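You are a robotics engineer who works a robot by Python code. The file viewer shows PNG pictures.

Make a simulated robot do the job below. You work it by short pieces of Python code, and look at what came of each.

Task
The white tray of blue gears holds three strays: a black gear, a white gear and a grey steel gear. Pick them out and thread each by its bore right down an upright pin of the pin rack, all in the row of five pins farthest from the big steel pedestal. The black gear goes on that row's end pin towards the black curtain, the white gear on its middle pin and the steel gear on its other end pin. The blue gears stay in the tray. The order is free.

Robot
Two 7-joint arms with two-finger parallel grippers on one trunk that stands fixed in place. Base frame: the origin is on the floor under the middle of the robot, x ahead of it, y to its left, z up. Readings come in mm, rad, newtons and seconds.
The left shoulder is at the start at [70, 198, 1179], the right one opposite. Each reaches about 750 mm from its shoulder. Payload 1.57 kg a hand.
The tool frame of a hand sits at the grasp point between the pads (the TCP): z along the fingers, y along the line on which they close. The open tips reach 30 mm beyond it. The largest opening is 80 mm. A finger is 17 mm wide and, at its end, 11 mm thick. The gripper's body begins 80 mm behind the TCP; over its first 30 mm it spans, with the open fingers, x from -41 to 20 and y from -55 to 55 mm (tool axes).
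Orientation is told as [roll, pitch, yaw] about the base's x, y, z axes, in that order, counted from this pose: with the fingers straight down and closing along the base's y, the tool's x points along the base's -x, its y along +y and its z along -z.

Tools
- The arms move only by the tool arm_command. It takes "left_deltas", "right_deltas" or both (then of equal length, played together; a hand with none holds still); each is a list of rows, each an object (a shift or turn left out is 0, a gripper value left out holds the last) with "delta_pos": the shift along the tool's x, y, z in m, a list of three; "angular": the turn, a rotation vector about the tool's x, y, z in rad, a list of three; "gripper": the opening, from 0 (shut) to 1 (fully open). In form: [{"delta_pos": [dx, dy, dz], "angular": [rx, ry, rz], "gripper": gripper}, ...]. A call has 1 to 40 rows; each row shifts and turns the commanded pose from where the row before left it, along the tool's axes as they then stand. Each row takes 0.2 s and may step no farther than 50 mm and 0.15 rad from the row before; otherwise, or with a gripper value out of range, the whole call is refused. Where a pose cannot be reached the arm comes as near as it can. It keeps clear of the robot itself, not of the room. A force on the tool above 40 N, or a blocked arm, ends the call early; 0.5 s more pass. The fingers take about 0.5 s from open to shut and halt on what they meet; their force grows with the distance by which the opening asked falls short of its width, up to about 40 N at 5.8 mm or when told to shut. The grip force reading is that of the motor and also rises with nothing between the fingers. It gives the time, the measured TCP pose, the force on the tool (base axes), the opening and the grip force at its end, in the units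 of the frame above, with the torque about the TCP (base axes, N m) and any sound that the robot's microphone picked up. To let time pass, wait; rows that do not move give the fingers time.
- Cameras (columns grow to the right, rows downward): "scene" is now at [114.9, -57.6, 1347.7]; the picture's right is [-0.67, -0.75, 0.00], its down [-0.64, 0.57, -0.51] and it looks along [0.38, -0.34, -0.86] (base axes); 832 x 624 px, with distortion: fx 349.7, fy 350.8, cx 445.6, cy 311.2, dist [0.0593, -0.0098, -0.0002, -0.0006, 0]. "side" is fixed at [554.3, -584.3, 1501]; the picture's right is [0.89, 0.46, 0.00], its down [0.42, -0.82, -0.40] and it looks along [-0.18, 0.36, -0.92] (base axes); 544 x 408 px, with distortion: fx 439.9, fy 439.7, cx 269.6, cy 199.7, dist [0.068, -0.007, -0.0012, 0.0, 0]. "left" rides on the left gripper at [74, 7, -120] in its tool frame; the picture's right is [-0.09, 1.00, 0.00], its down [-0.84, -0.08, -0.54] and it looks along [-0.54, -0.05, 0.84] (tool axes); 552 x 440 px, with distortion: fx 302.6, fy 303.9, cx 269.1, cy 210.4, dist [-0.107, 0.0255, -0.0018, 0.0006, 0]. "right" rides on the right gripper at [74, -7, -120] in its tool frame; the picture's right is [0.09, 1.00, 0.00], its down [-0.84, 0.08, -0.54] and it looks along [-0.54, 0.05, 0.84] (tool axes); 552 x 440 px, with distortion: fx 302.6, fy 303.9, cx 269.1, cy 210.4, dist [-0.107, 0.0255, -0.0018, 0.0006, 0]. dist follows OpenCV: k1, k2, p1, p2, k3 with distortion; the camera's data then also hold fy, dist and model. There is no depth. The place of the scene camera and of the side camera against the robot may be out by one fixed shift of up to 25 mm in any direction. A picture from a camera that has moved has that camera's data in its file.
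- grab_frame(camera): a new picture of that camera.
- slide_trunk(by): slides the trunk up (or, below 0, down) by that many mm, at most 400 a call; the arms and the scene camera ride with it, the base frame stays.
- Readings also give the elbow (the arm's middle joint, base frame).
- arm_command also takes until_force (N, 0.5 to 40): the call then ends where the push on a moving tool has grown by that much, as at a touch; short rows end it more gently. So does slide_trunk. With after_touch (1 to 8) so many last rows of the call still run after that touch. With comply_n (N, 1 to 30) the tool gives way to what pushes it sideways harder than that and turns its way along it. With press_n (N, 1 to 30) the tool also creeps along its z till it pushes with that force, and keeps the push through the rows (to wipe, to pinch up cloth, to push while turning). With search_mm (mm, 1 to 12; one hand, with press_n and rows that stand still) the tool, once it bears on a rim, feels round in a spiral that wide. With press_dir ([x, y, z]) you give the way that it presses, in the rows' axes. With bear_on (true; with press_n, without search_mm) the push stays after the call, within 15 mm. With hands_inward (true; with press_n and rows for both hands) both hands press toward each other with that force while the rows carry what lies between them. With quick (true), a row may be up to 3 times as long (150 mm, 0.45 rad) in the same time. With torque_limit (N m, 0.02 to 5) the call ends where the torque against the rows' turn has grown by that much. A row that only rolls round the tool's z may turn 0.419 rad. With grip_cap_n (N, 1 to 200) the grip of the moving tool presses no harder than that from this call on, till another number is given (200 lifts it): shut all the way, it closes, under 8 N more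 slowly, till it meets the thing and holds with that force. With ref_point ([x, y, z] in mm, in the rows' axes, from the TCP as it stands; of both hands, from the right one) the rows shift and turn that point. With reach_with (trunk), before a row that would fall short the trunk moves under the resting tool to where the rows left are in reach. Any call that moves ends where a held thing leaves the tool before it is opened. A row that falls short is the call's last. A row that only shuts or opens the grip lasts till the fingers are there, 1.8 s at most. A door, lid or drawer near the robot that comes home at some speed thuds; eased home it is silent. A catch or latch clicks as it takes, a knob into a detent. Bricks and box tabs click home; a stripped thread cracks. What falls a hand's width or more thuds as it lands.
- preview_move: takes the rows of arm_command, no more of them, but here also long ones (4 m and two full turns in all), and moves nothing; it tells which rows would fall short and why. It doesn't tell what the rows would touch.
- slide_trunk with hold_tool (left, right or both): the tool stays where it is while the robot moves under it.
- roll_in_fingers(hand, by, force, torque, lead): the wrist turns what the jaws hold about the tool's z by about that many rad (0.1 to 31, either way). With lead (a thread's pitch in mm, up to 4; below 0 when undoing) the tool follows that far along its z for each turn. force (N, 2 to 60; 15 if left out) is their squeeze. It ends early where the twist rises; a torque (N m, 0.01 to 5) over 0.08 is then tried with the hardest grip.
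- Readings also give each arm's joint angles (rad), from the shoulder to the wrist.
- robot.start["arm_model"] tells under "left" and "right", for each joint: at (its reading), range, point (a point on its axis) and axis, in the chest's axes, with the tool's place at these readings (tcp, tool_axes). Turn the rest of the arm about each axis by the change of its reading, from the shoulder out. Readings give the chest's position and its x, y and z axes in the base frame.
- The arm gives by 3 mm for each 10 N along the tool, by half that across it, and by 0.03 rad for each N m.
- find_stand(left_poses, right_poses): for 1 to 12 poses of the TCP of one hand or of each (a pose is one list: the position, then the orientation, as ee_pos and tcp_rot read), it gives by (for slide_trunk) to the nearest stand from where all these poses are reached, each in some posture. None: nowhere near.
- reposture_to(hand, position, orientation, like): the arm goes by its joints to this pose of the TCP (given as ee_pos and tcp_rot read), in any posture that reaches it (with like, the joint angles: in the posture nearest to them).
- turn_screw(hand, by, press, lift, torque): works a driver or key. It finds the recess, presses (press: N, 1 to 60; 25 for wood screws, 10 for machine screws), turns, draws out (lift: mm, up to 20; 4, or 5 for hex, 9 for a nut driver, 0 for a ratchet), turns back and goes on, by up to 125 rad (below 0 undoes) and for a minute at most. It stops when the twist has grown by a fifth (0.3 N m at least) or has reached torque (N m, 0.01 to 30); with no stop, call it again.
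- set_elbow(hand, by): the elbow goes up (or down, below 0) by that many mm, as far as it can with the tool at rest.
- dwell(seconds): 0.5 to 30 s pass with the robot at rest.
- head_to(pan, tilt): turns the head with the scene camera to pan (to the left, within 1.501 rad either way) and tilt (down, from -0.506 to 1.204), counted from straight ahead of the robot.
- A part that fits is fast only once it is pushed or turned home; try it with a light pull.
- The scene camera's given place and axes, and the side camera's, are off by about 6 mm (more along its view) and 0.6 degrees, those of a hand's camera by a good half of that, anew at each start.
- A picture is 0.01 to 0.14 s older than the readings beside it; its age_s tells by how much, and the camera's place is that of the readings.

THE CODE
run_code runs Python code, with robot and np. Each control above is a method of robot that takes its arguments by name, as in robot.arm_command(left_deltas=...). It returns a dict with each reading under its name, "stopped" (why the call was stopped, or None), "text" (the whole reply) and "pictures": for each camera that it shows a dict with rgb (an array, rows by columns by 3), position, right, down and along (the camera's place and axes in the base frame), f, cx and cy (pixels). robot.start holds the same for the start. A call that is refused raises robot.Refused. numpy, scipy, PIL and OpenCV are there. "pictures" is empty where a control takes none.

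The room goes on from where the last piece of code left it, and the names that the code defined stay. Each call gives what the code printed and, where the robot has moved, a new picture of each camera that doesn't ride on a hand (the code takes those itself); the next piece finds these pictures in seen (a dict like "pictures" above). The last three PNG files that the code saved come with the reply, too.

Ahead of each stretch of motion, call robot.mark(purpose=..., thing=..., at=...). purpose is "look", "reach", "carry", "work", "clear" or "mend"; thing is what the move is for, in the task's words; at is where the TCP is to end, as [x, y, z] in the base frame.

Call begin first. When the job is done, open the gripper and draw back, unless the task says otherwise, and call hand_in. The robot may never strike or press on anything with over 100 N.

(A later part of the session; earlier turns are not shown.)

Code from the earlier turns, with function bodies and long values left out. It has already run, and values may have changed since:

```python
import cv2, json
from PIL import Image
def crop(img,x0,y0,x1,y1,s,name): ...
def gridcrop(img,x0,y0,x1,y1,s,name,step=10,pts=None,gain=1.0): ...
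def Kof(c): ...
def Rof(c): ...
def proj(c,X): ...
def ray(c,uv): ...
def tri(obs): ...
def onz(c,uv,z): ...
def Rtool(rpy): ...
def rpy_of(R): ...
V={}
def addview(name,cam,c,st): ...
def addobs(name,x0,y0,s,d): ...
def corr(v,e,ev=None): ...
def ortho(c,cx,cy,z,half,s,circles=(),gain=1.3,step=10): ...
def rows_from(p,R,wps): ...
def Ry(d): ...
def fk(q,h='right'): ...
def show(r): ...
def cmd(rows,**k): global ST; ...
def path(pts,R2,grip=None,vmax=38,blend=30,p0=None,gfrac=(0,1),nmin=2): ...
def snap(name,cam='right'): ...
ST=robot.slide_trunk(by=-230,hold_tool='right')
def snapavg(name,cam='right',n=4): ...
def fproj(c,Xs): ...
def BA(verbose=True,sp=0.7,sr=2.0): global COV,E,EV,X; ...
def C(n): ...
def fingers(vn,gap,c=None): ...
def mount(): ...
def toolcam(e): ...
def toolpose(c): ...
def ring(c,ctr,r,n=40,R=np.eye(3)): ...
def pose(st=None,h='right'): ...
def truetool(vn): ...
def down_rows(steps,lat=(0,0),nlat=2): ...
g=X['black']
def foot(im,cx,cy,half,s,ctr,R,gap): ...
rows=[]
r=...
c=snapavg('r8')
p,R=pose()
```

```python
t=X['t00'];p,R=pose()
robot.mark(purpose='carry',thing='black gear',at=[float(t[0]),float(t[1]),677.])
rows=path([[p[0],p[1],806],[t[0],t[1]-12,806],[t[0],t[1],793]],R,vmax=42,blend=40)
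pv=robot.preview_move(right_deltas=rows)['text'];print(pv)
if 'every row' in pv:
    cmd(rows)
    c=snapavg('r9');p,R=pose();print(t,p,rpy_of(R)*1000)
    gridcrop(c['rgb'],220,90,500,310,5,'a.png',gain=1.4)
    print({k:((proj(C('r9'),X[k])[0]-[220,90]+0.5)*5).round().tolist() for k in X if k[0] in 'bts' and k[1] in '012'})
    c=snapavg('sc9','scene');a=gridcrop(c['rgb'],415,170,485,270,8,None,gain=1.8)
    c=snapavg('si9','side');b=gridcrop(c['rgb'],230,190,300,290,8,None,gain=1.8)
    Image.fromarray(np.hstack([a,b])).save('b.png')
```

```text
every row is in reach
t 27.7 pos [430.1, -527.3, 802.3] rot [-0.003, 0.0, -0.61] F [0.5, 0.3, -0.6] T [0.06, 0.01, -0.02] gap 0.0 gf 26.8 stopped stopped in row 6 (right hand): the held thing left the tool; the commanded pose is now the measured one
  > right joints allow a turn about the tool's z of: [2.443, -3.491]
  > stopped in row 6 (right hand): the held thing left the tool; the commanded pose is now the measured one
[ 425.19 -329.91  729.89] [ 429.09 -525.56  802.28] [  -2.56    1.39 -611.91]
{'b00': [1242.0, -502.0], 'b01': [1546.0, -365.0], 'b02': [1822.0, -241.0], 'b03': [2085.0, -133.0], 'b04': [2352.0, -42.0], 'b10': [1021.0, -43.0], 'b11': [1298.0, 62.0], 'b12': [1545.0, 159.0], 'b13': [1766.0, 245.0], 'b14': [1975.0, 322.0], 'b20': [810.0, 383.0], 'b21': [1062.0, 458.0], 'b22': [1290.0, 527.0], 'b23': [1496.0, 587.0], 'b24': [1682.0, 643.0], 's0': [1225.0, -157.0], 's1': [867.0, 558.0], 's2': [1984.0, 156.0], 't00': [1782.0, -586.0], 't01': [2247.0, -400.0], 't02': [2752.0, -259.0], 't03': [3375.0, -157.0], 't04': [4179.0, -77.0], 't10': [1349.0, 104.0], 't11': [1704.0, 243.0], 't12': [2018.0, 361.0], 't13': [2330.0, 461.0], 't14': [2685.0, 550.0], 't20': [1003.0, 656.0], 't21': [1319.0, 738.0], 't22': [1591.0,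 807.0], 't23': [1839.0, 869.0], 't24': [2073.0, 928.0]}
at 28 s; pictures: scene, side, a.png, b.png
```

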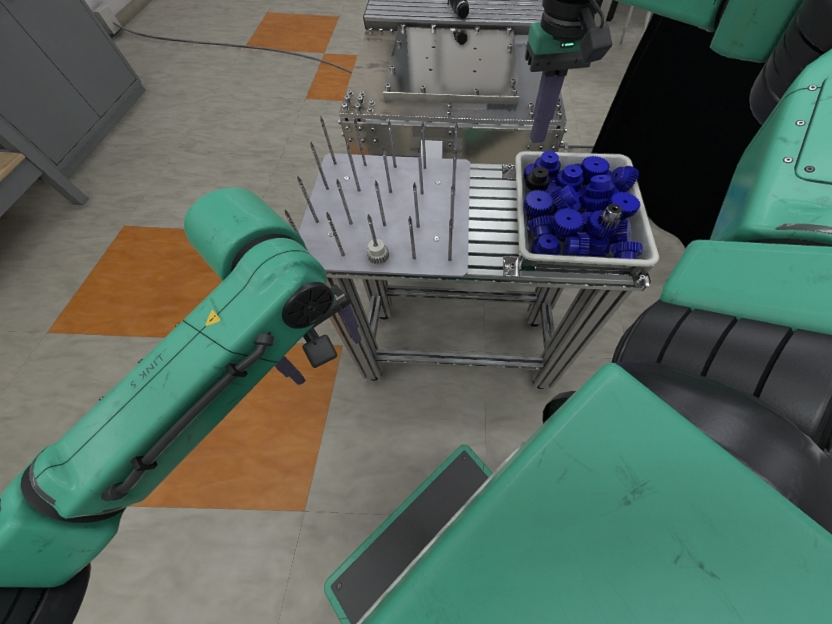

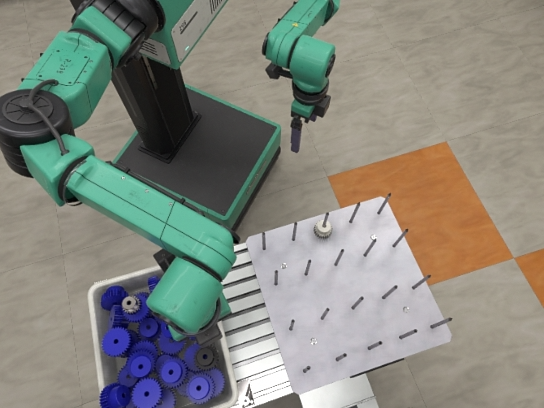

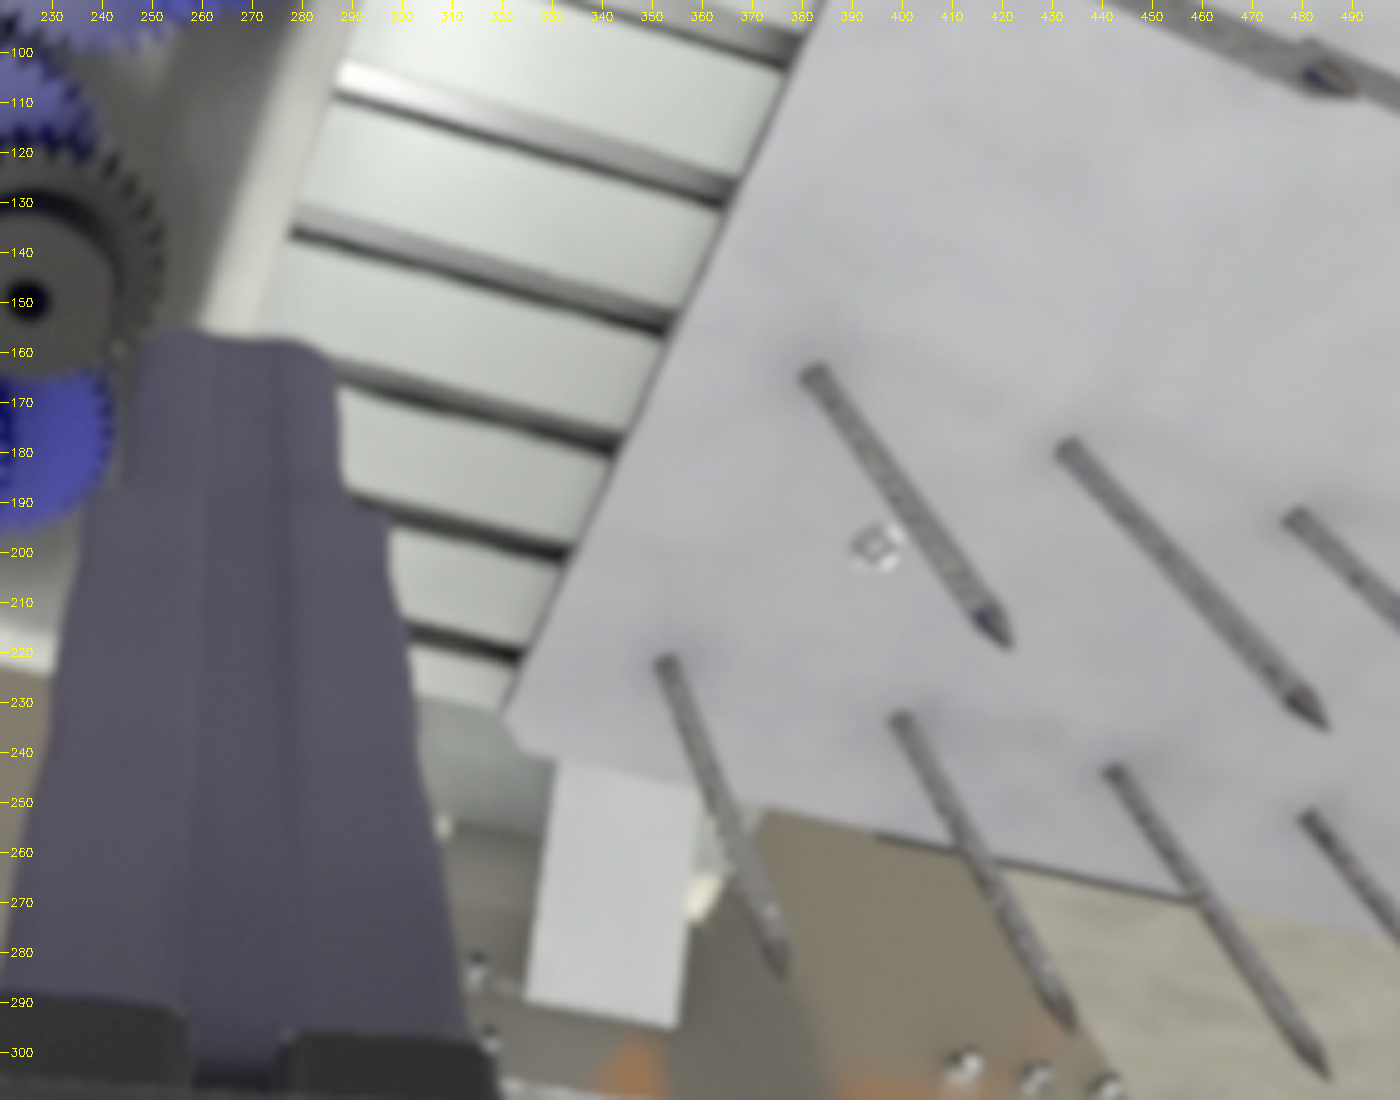

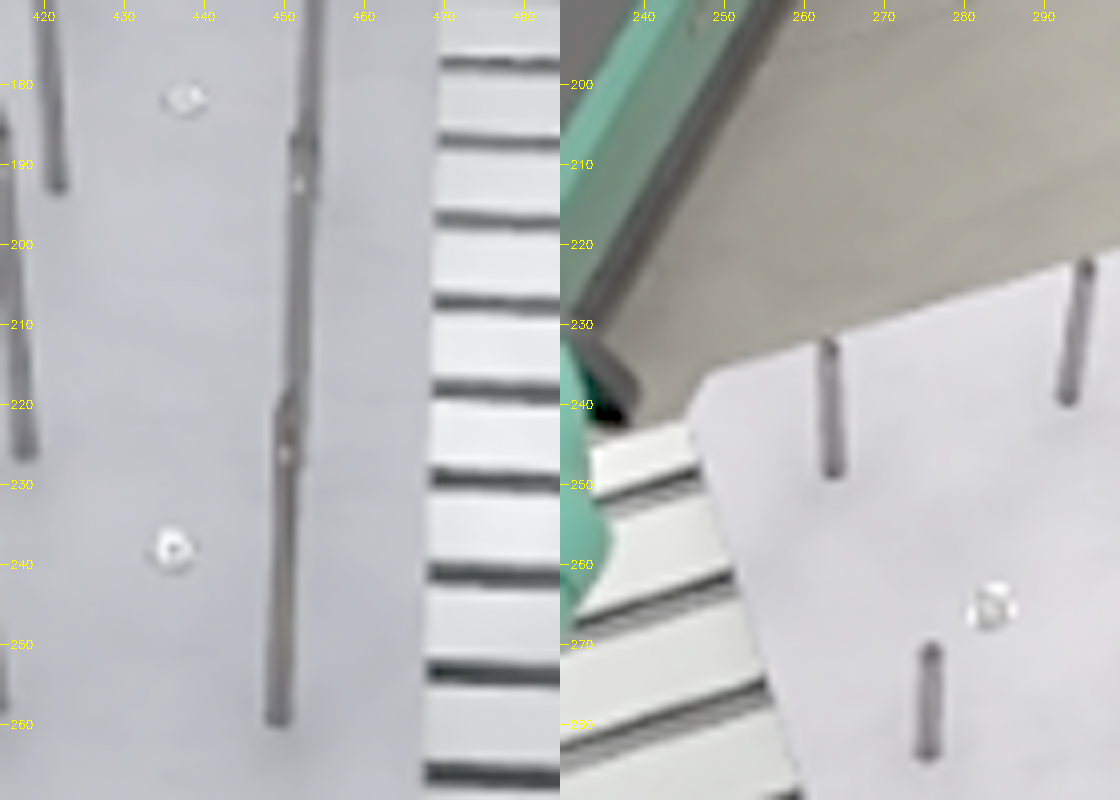

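```python
print(ST['text'])
g=X['black']
A=[gridcrop(V[n]['c']['rgb'],515,145,575,205,9,None,gain=1.9) for n in ('sc1','sc9')]
B=[gridcrop(V[n]['c']['rgb'],170,330,230,390,9,None,gain=1.5) for n in ('si4','si9')]
Image.fromarray(np.vstack([np.hstack(A),np.hstack(B)])).save('a.png')
gridcrop(V['r9']['c']['rgb'],120,30,310,230,6,'b.png',gain=1.6,pts=np.vstack([proj(C('r9'),[X[k] for k in X]),ring(C('r9'),g,15,16)]))
gridcrop(V['r8']['c']['rgb'],100,20,400,320,4,'c.png',gain=1.8)
```

```text
time: 27.7
left_ee_pos: [385.8, -60.6, 696.1]
left_tcp_rot: [0.003, 0.004, 0.002]
left_force: [0.4, 0.2, 0.4]
left_wrist_torque: [0.01, -0.02, 0.01]
left_finger_gap: 80.3
left_grip_force: 0.1
left_joint angles: [1.028, 0.154, -1.251, 1.848, 1.089, -1.904, 1.525]
left_elbow: [288.4, 212.8, 827.0]
right_ee_pos: [430.1, -527.3, 802.3]
right_tcp_rot: [-0.003, 0.0, -0.61]
right_force: [0.5, 0.3, -0.6]
right_wrist_torque: [0.06, 0.01, -0.02]
right_finger_gap: 0.0
right_grip_force: 26.8
right_joint angles: [-0.602, 1.918, 0.524, 1.349, 1.868, -1.531, 0.569]
right_elbow: [142.8, -429.0, 1016.4]
right joints allow a turn about the tool's z of: [2.443, -3.491]
trunk travel left (down, up): [-523.0, 417.0]
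chest position: [3.3, -2.4, 948.8]
chest axes: [[1.0, 0.0, -0.0028], [0.0, 1.0, 0.0021], [0.0028, -0.0021, 1.0]]
head pan, tilt: [-0.73, 1.03]
stopped in row 6 (right hand): the held thing left the tool; the commanded pose is now the measured one
at 28 s; pictures: a.png, b.png, c.png
```

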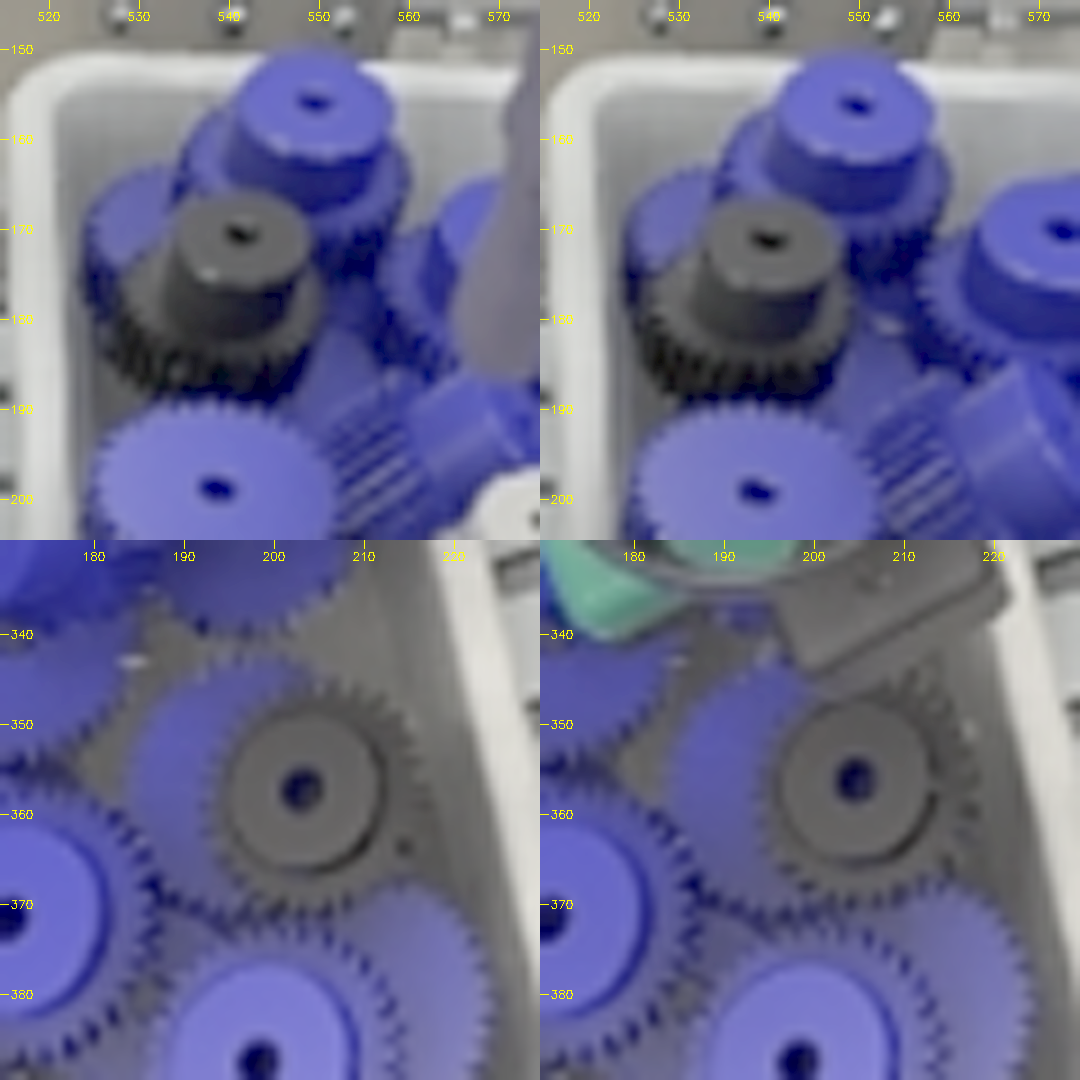

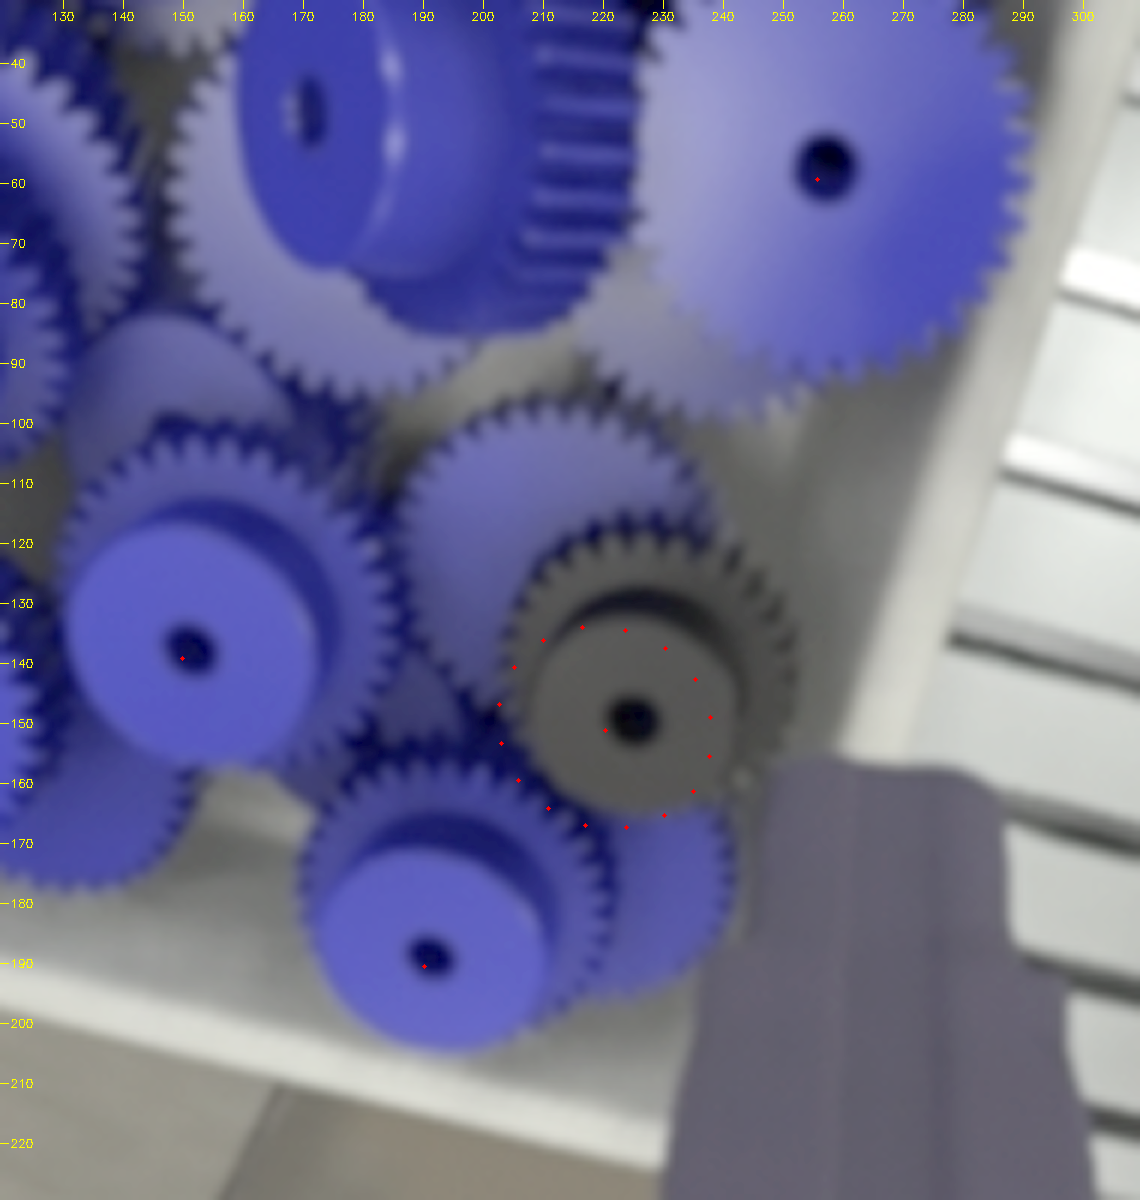

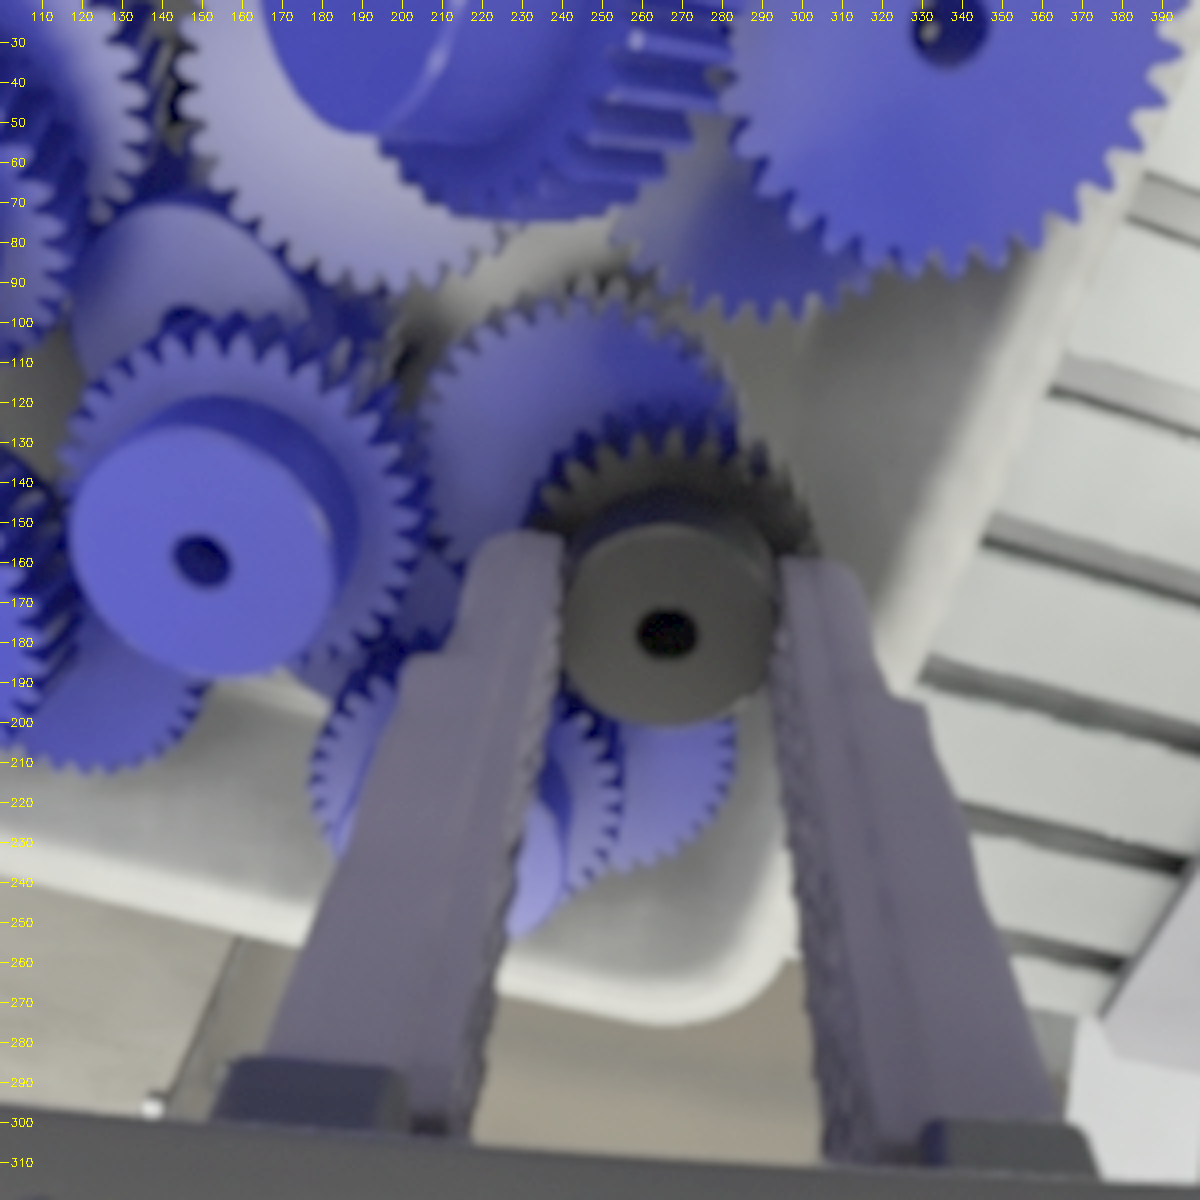

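```python
addobs('r9',120,30,6,dict(black2=(633,721),g2=(826,168),g3=(191,649),g4=(430,957)))
addobs('r9',220,90,5,dict(b20=(813,376),b21=(1068,450),b22=(1295,519),b30=(666,665),b31=(901,722),b32=(1114,773),b33=(1309,820),t20=(1012,650),t21=(1329,731),s1=(876,547),t10=(1357,95),t32=(1331,1080)))
addobs('sc1',515,145,9,dict(black2=(767-540,238)));addobs('side0',170,330,9,dict(black2=(854-540,780-540)))
BA(sp=0.6,sr=1.5)
g=X['black2'];p,R=truetool('r9');print(g,X['black'],p)
robot.mark(purpose='mend',thing='black gear',at=[float(g[0]),float(g[1]),float(g[2]+17.2)])
r=cmd(path([[g[0],g[1],765],[g[0],g[1],g[2]+17.2]],pose()[1],grip=42/80,vmax=22,blend=25,p0=p))
c=snapavg('r10');p,R=pose();print(g,p,rpy_of(R)*1000)
gridcrop(c['rgb'],100,10,400,310,4,'a.png',pts=fproj(toolcam(E[3]),np.array([[0,0,17.2]])),gain=1.8)
```

```text
scene0 rms 0.17 max 0.78 s2 [ 0.04  0.17 -0.04  0.13 -0.22  0.19]
side0 rms 0.19 max 0.62 wh [ 0.02  0.03  0.03  0.03  0.18 -0.1 ]
left0 rms 0.19 max 0.47 t20 [ 0.35  0.08 -0.01 -0.19 -0.58  0.84]
right0 rms 0.19 max 0.81 s2 [ 0.34 -0.46  0.04 -0.01  0.79  0.53]
r1 rms 0.26 max 1.10 s1 [-0.46  0.75  0.01 -1.53 -1.2   0.28]
sc1 rms 0.14 max 0.50 wh [-0.01 -0.15  0.06 -0.19 -0.21 -0.25]
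r2 rms 0.18 max 0.56 t20 [-0.08 -0.61  0.13  0.3   1.43  0.4 ]
r4 rms 0.19 max 0.63 t20 [-0.08  0.23 -0.62  1.01 -0.58 -0.43]
r7 rms 0.06 max 0.10 g2 [-0.34  0.91  0.19 -0.67 -0.58 -0.26]
r9 rms 0.20 max 0.63 s1 [ 0.24 -0.94  0.19  1.13  0.76 -0.2 ]
[[-18.    -7.33  -6.87  -1.39 -10.47  -1.38]
 [ 16.92 -15.29  -9.12   0.56   3.9   -2.29]
 [  1.46   4.41   2.8   -1.33  -4.39   6.71]
 [  1.4    1.54  -0.12   7.68  -0.65   2.28]] [0.35 0.38 1.06 1.04 1.21 1.48]
[ 431.65 -569.03  685.52] [ 430.02 -571.4   686.01] [ 429.39 -526.65  802.55]
t 29.6 pos [429.7, -571.4, 703.5] rot [-0.001, -0.002, -0.61] F [-0.5, 0.2, -1.0] T [0.02, -0.01, 0.01] gap 42.4 gf 0.0 stopped None
  > right joints allow a turn about the tool's z of: [2.793, -3.316]
[ 431.65 -569.03  685.52] [ 430.79 -571.24  704.89] [  -2.84   -0.13 -612.75]
at 30 s; pictures: scene, side, a.png
```

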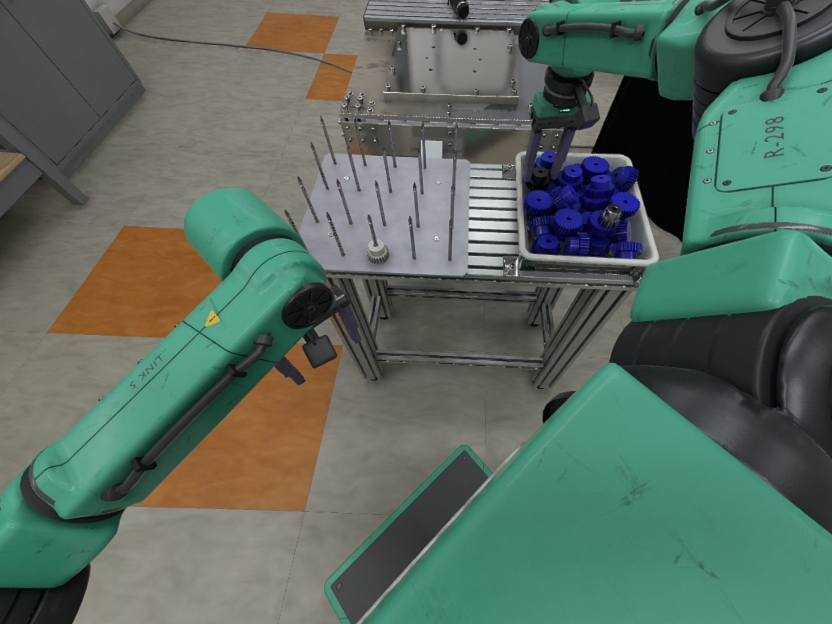

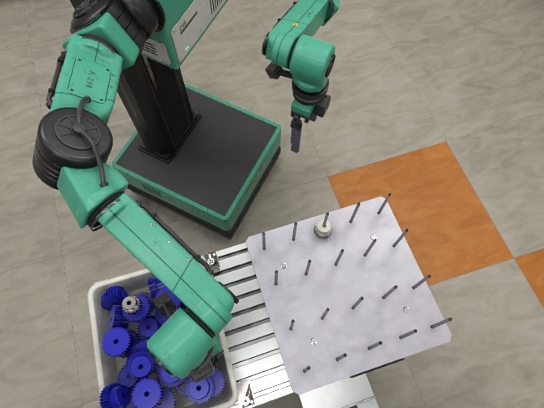

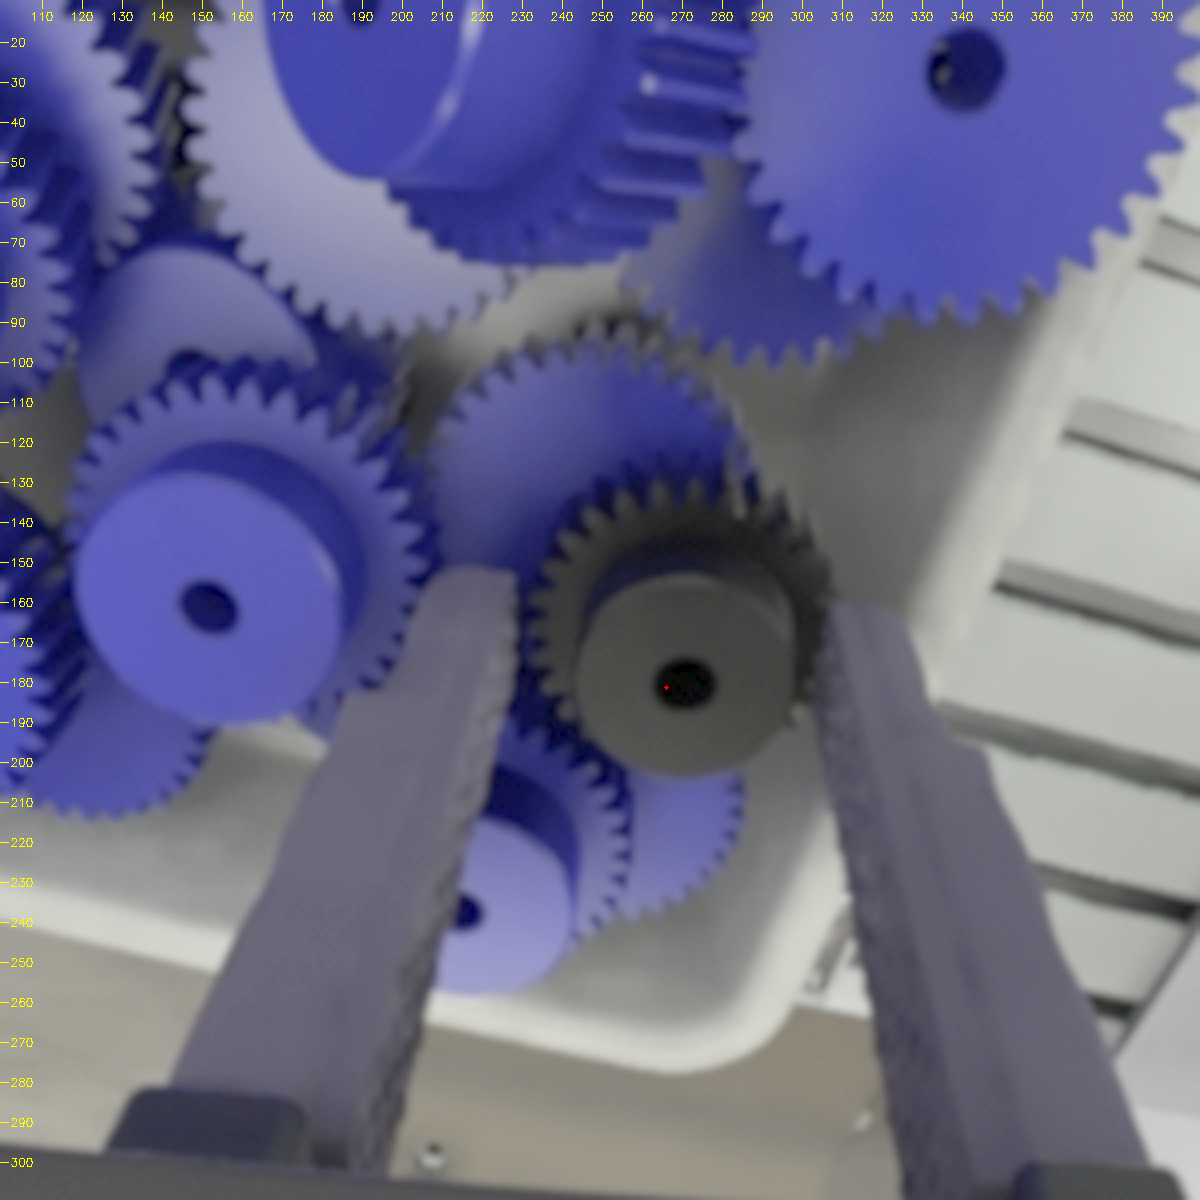

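```python
addobs('r10',100,10,4,dict(black2=(685,684),g2=(966,70),g3=(210,607)))
addobs('r8',100,20,4,dict(g2=(950,28),g3=(202,562)))
BA(False,sp=0.6,sr=1.5)
p,R=truetool('r10');print(p,R.T@(X['black2']-p))
p8,R8=truetool('r8');print(p8,R8.T@(X['black2']-p8),R8.T@(X['black']-p8))
c=snapavg('sc10','scene')
gridcrop(c['rgb'],510,140,580,200,14,'a.png',gain=1.9,pts=np.vstack([ring(C('sc1'),X['black2']-[0,0,15],15,16),proj(C('sc1'),[p+R@[8.5,s*21.2,30] for s in(-1,1)])]))
```

```text
[ 430.   -571.09  704.7 ] [-0.51  2.58 19.54]
[ 430.75 -570.02  706.01] [-0.5   1.2  20.86] [-0.37 -1.45 20.14]
at 30 s; pictures: a.png
```

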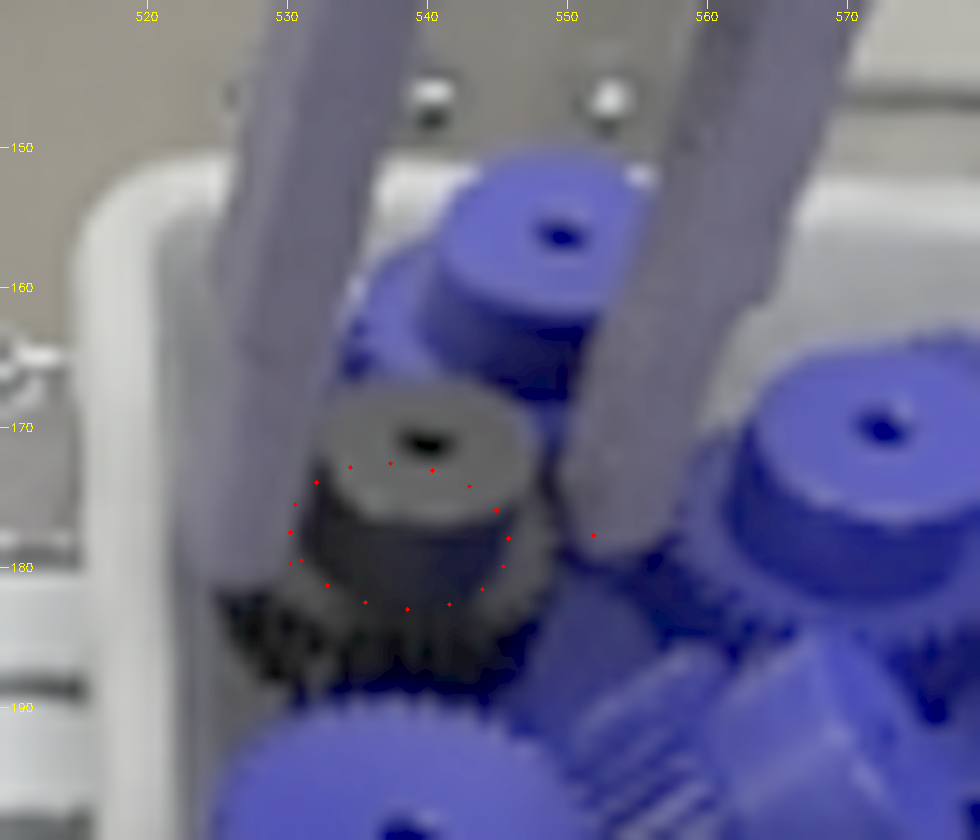

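```python
r=cmd([{'delta_pos':[-0.0004,0.0018,0.0027],'gripper':36/80},{'gripper':0.0}])
t=X['t00'];p,R=pose()
if 26<r['right_finger_gap']<31 and np.linalg.norm(r['right_force'])<8:
    robot.mark(purpose='carry',thing='black gear',at=[float(t[0]),float(t[1]),677.])
    w=[(p+[0,0,h],R) for h in (2,6,13,24,40,60)]
    d=np.array([t[0]-p[0],t[1]-p[1],0]);L=np.linalg.norm(d);d/=L
    for s,z in ((4,785),(20,801),(48,806),(82,806),(118,806),(154,806),(186,806),(212,806),(L-11,804),(L-2,798),(L,793)):
        w.append((np.array([p[0],p[1],z])+d*s,R))
    rows=rows_from(p,R,w)
    cmd(rows)
    c=snapavg('r11');p,R=pose();print(t,p,rpy_of(R)*1000)
    gridcrop(c['rgb'],220,90,500,310,5,'a.png',gain=1.4)
    pr={k:((proj(C('r11'),X[k])[0]-[220,90]+0.5)*5).round().tolist() for k in X if k[0] in 'bts' and k[1] in '0123'}
    print({k:v for k,v in pr.items() if 0<v[0]<1400 and 0<v[1]<1100})
    c=snapavg('sc11','scene');a=gridcrop(c['rgb'],415,170,485,270,8,None,gain=1.8)
    c=snapavg('si11','side');b=gridcrop(c['rgb'],230,190,300,290,8,None,gain=1.8)
    Image.fromarray(np.hstack([a,b])).save('b.png')
```

```text
t 30.6 pos [432.8, -568.1, 704.0] rot [0.0, -0.001, -0.61] F [-1.0, 0.9, 6.2] T [0.0, 0.08, 0.0] gap 28.3 gf 40.1 stopped None
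  > right joints allow a turn about the tool's z of: [2.793, -3.316]
t 34.5 pos [425.7, -328.4, 789.0] rot [0.0, -0.001, -0.61] F [0.0, -0.2, -0.8] T [-0.03, -0.01, -0.01] gap 28.3 gf 40.1 stopped None
  > right joints allow a turn about the tool's z of: [2.094, -4.189]
[ 425.11 -329.67  729.89] [ 425.07 -329.27  789.12] [  -0.56    1.06 -611.72]
{'b00': [238.0, 93.0], 'b01': [565.0, 187.0], 'b02': [865.0, 277.0], 'b03': [1136.0, 361.0], 'b04': [1377.0, 438.0], 'b10': [141.0, 456.0], 'b11': [432.0, 527.0], 'b12': [705.0, 595.0], 'b13': [953.0, 657.0], 'b14': [1179.0, 713.0], 'b20': [54.0, 781.0], 'b21': [310.0, 836.0], 'b22': [551.0, 887.0], 'b23': [777.0, 931.0], 'b24': [984.0, 971.0], 'b31': [227.0, 1041.0], 'b32': [447.0, 1081.0], 's0': [305.0, 361.0], 's1': [155.0, 912.0], 's2': [1137.0, 583.0], 's3': [821.0, 1037.0], 't00': [233.0, 305.0], 't01': [700.0, 429.0], 't02': [1105.0, 543.0], 't10': [102.0, 765.0], 't11': [496.0, 851.0], 't12': [851.0, 923.0], 't13': [1162.0, 984.0]}
at 34 s; pictures: scene, side, a.png, b.png
```

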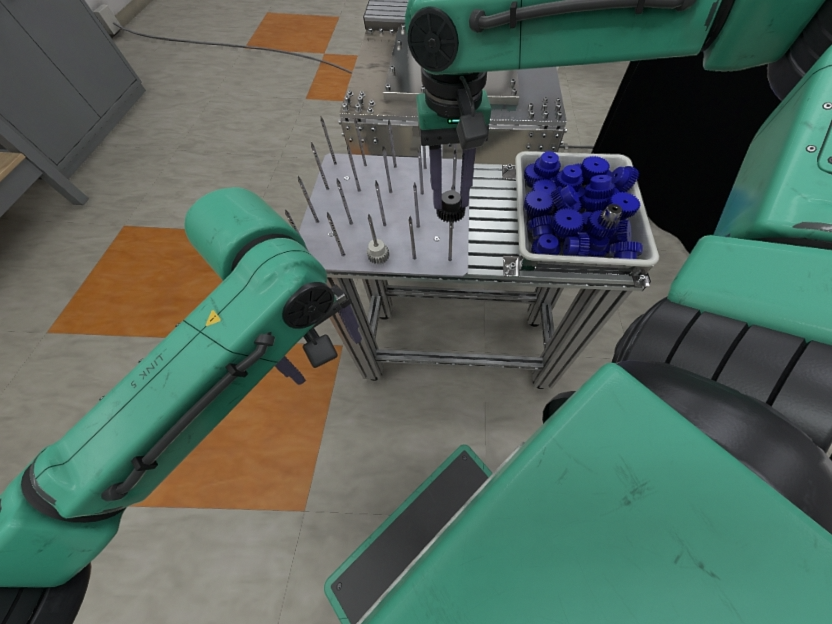

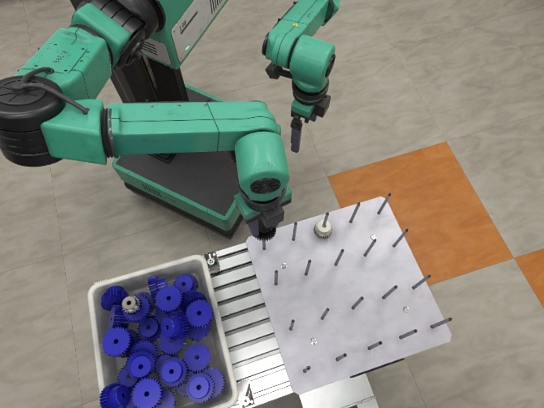

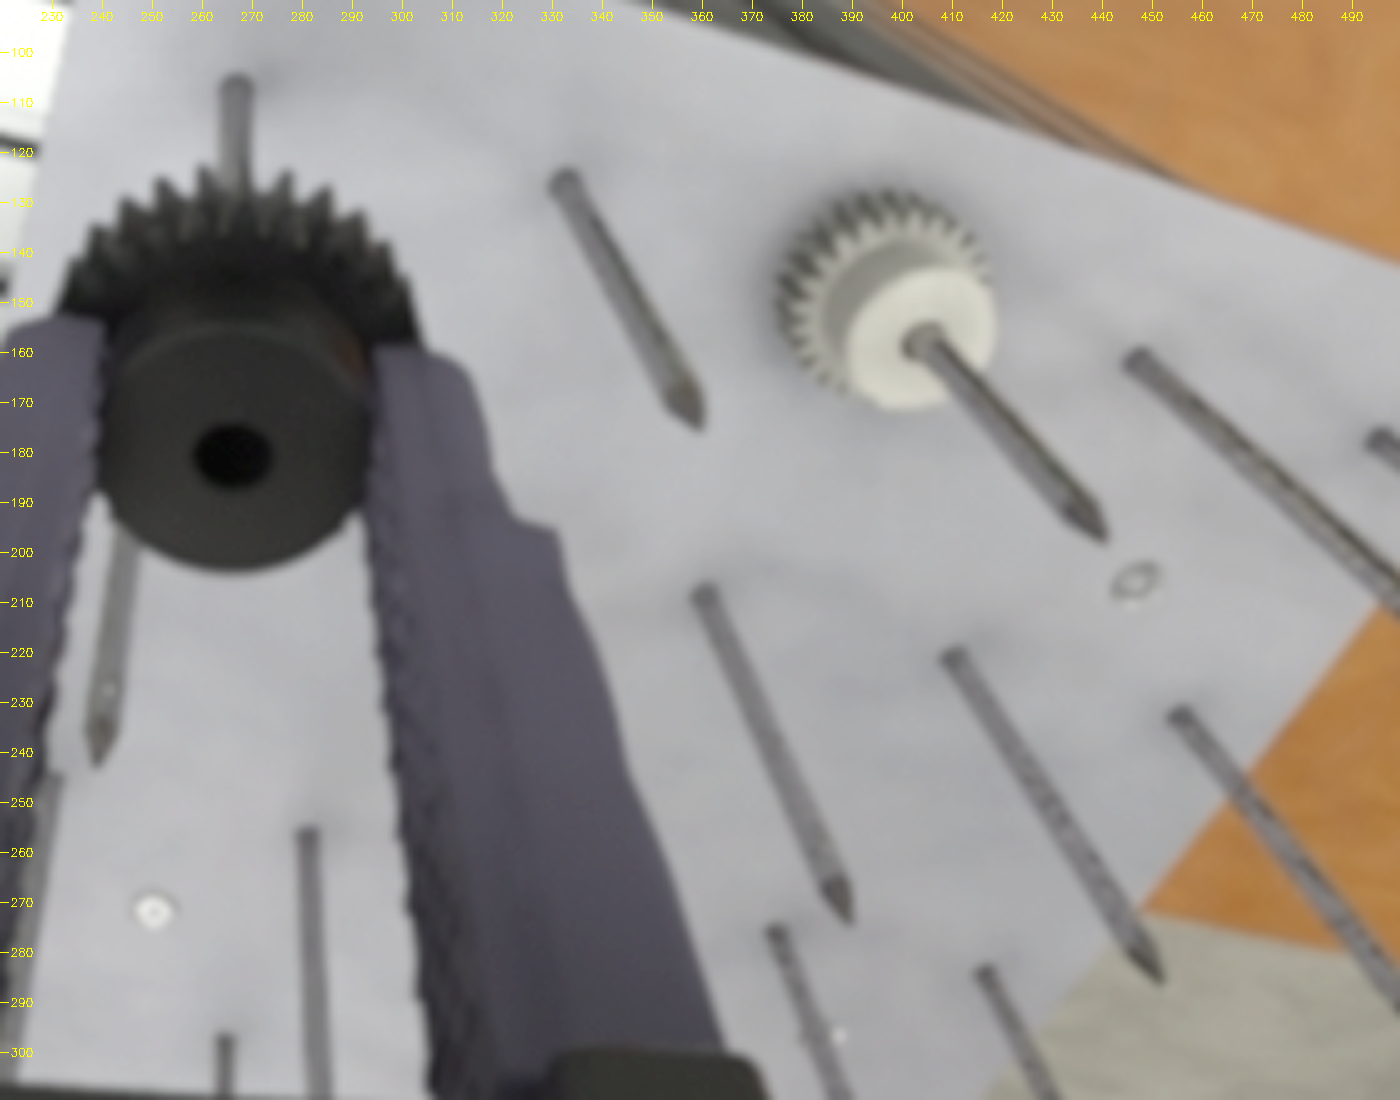

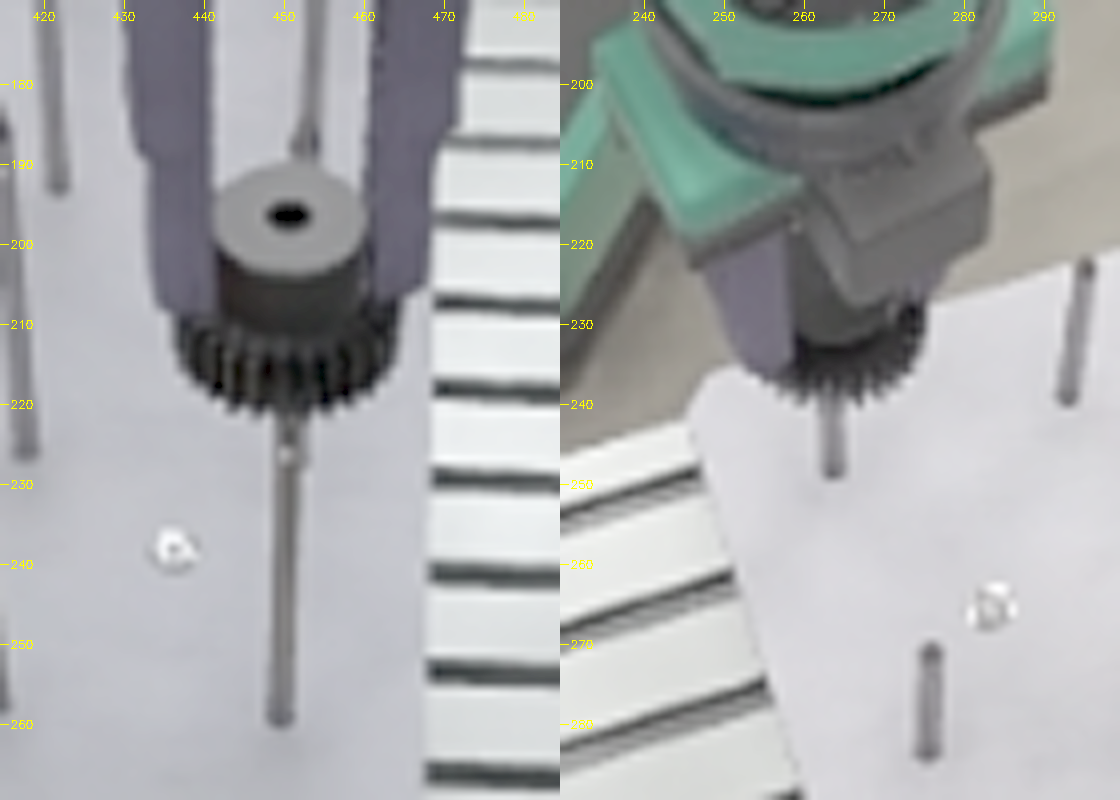

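```python
addobs('r11',220,90,5,dict(b00=(237,90),b01=(564,184),b03=(1138,362),b04=(1381,441),b12=(704,594),b13=(953,658),b14=(1180,716),b21=(307,834),b23=(777,931),b24=(985,973),b31=(224,1039),s1=(153,911),s2=(1136,581),t01=(701,431),t02=(1108,544),t10=(97,769),t12=(853,927),t13=(1165,986),bk=(233,456)))
addobs('sc1',415,170,8,dict(bk=(289,215)))
BA(False,sp=0.6,sr=1.5)
p,R=truetool('r11');print(p,rpy_of(R)*1000,R.T@(X['bk']-p),COV['bk'],R.T@(X['t00']-p),R.T@(X['b00']-p))
tc=toolcam(E[3]);print([onz(tc,V['r11']['obs']['bk'],z) for z in (17,18,19)])
b=onz(tc,V['r11']['obs']['bk'],18)
gridcrop(V['r11']['c']['rgb'],210,95,325,215,8,'a.png',gain=2.2,pts=np.vstack([ring(tc,b,14.5,24),ring(tc,b+[0,0,15],22,24),ring(tc,b+[0,0,30],22,24)]))
```

```text
[ 425.5  -329.25  788.09] [  -0.75   -0.5  -610.66] [-0.65  0.03 19.14] [0.83 0.61 1.54] [ 0.21 -0.62 57.98] [  0.41  -0.58 160.74]
[array([ 0.46, -0.02, 17.  ]), array([-0.06,  0.02, 18.  ]), array([-0.59,  0.06, 19.  ])]
at 34 s; pictures: a.png
```

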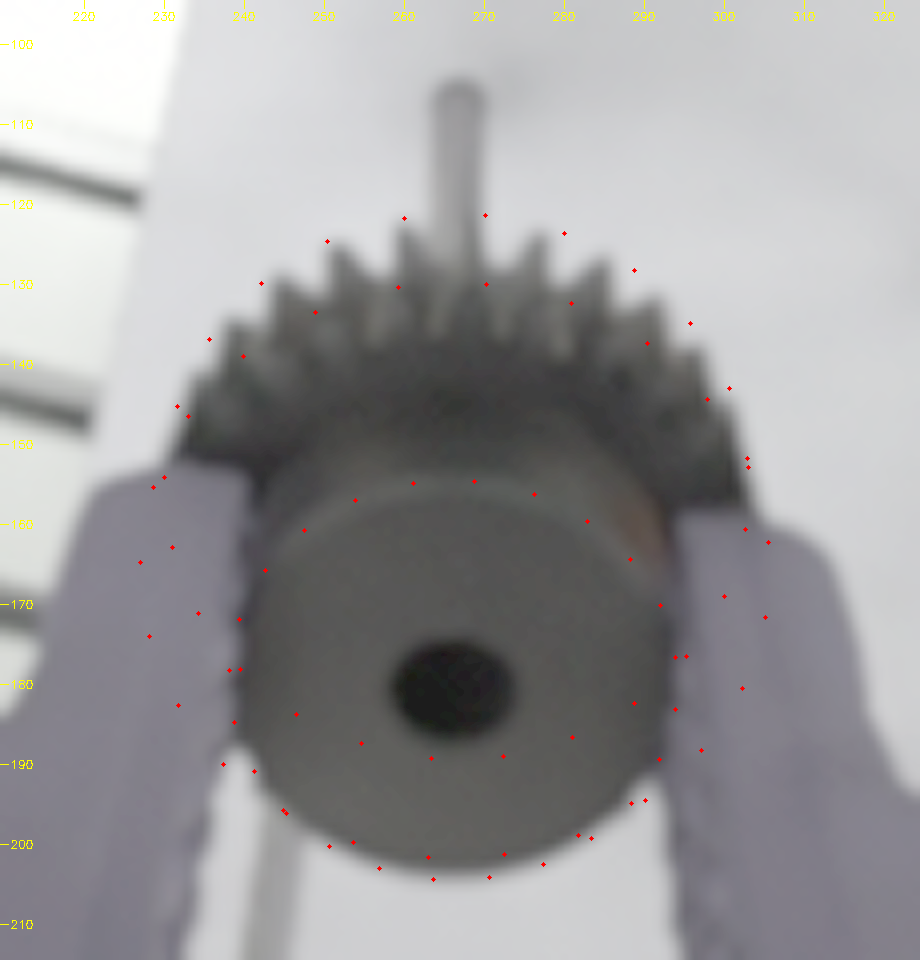

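```python
lat=(R@[0.7,-0.6,0])[:2]
r=cmd(down_rows([4]+[5]*20+[3,2]+[1.5]*5,lat=lat),until_force=8)
c=snapavg('r12');p,R=pose();print(p,rpy_of(R)*1000)
gridcrop(c['rgb'],170,90,360,320,4,'a.png',gain=1.6)
c=snapavg('sc12','scene');gridcrop(c['rgb'],400,190,500,280,8,'b.png',pts=ring(C('sc1'),X['b00'],22,16),gain=1.6)
```

```text
t 40.9 pos [424.1, -329.4, 676.1] rot [0.0, -0.002, -0.61] F [0.3, -0.1, 1.4] T [-0.01, -0.01, 0.01] gap 28.3 gf 39.4 stopped stopped in row 28 (right hand): the force on the tool changed by as much as was asked; the commanded pose now lies on the row's line, as far along as the tool got
  > right joints allow a turn about the tool's z of: [1.745, -4.189]
  > stopped in row 28 (right hand): the force on the tool changed by as much as was asked; the commanded pose now lies on the row's line, as far along as the tool got
[ 423.66 -329.77  675.73] [  -2.42   -0.59 -610.21]
at 41 s; pictures: scene, side, a.png, b.png
```

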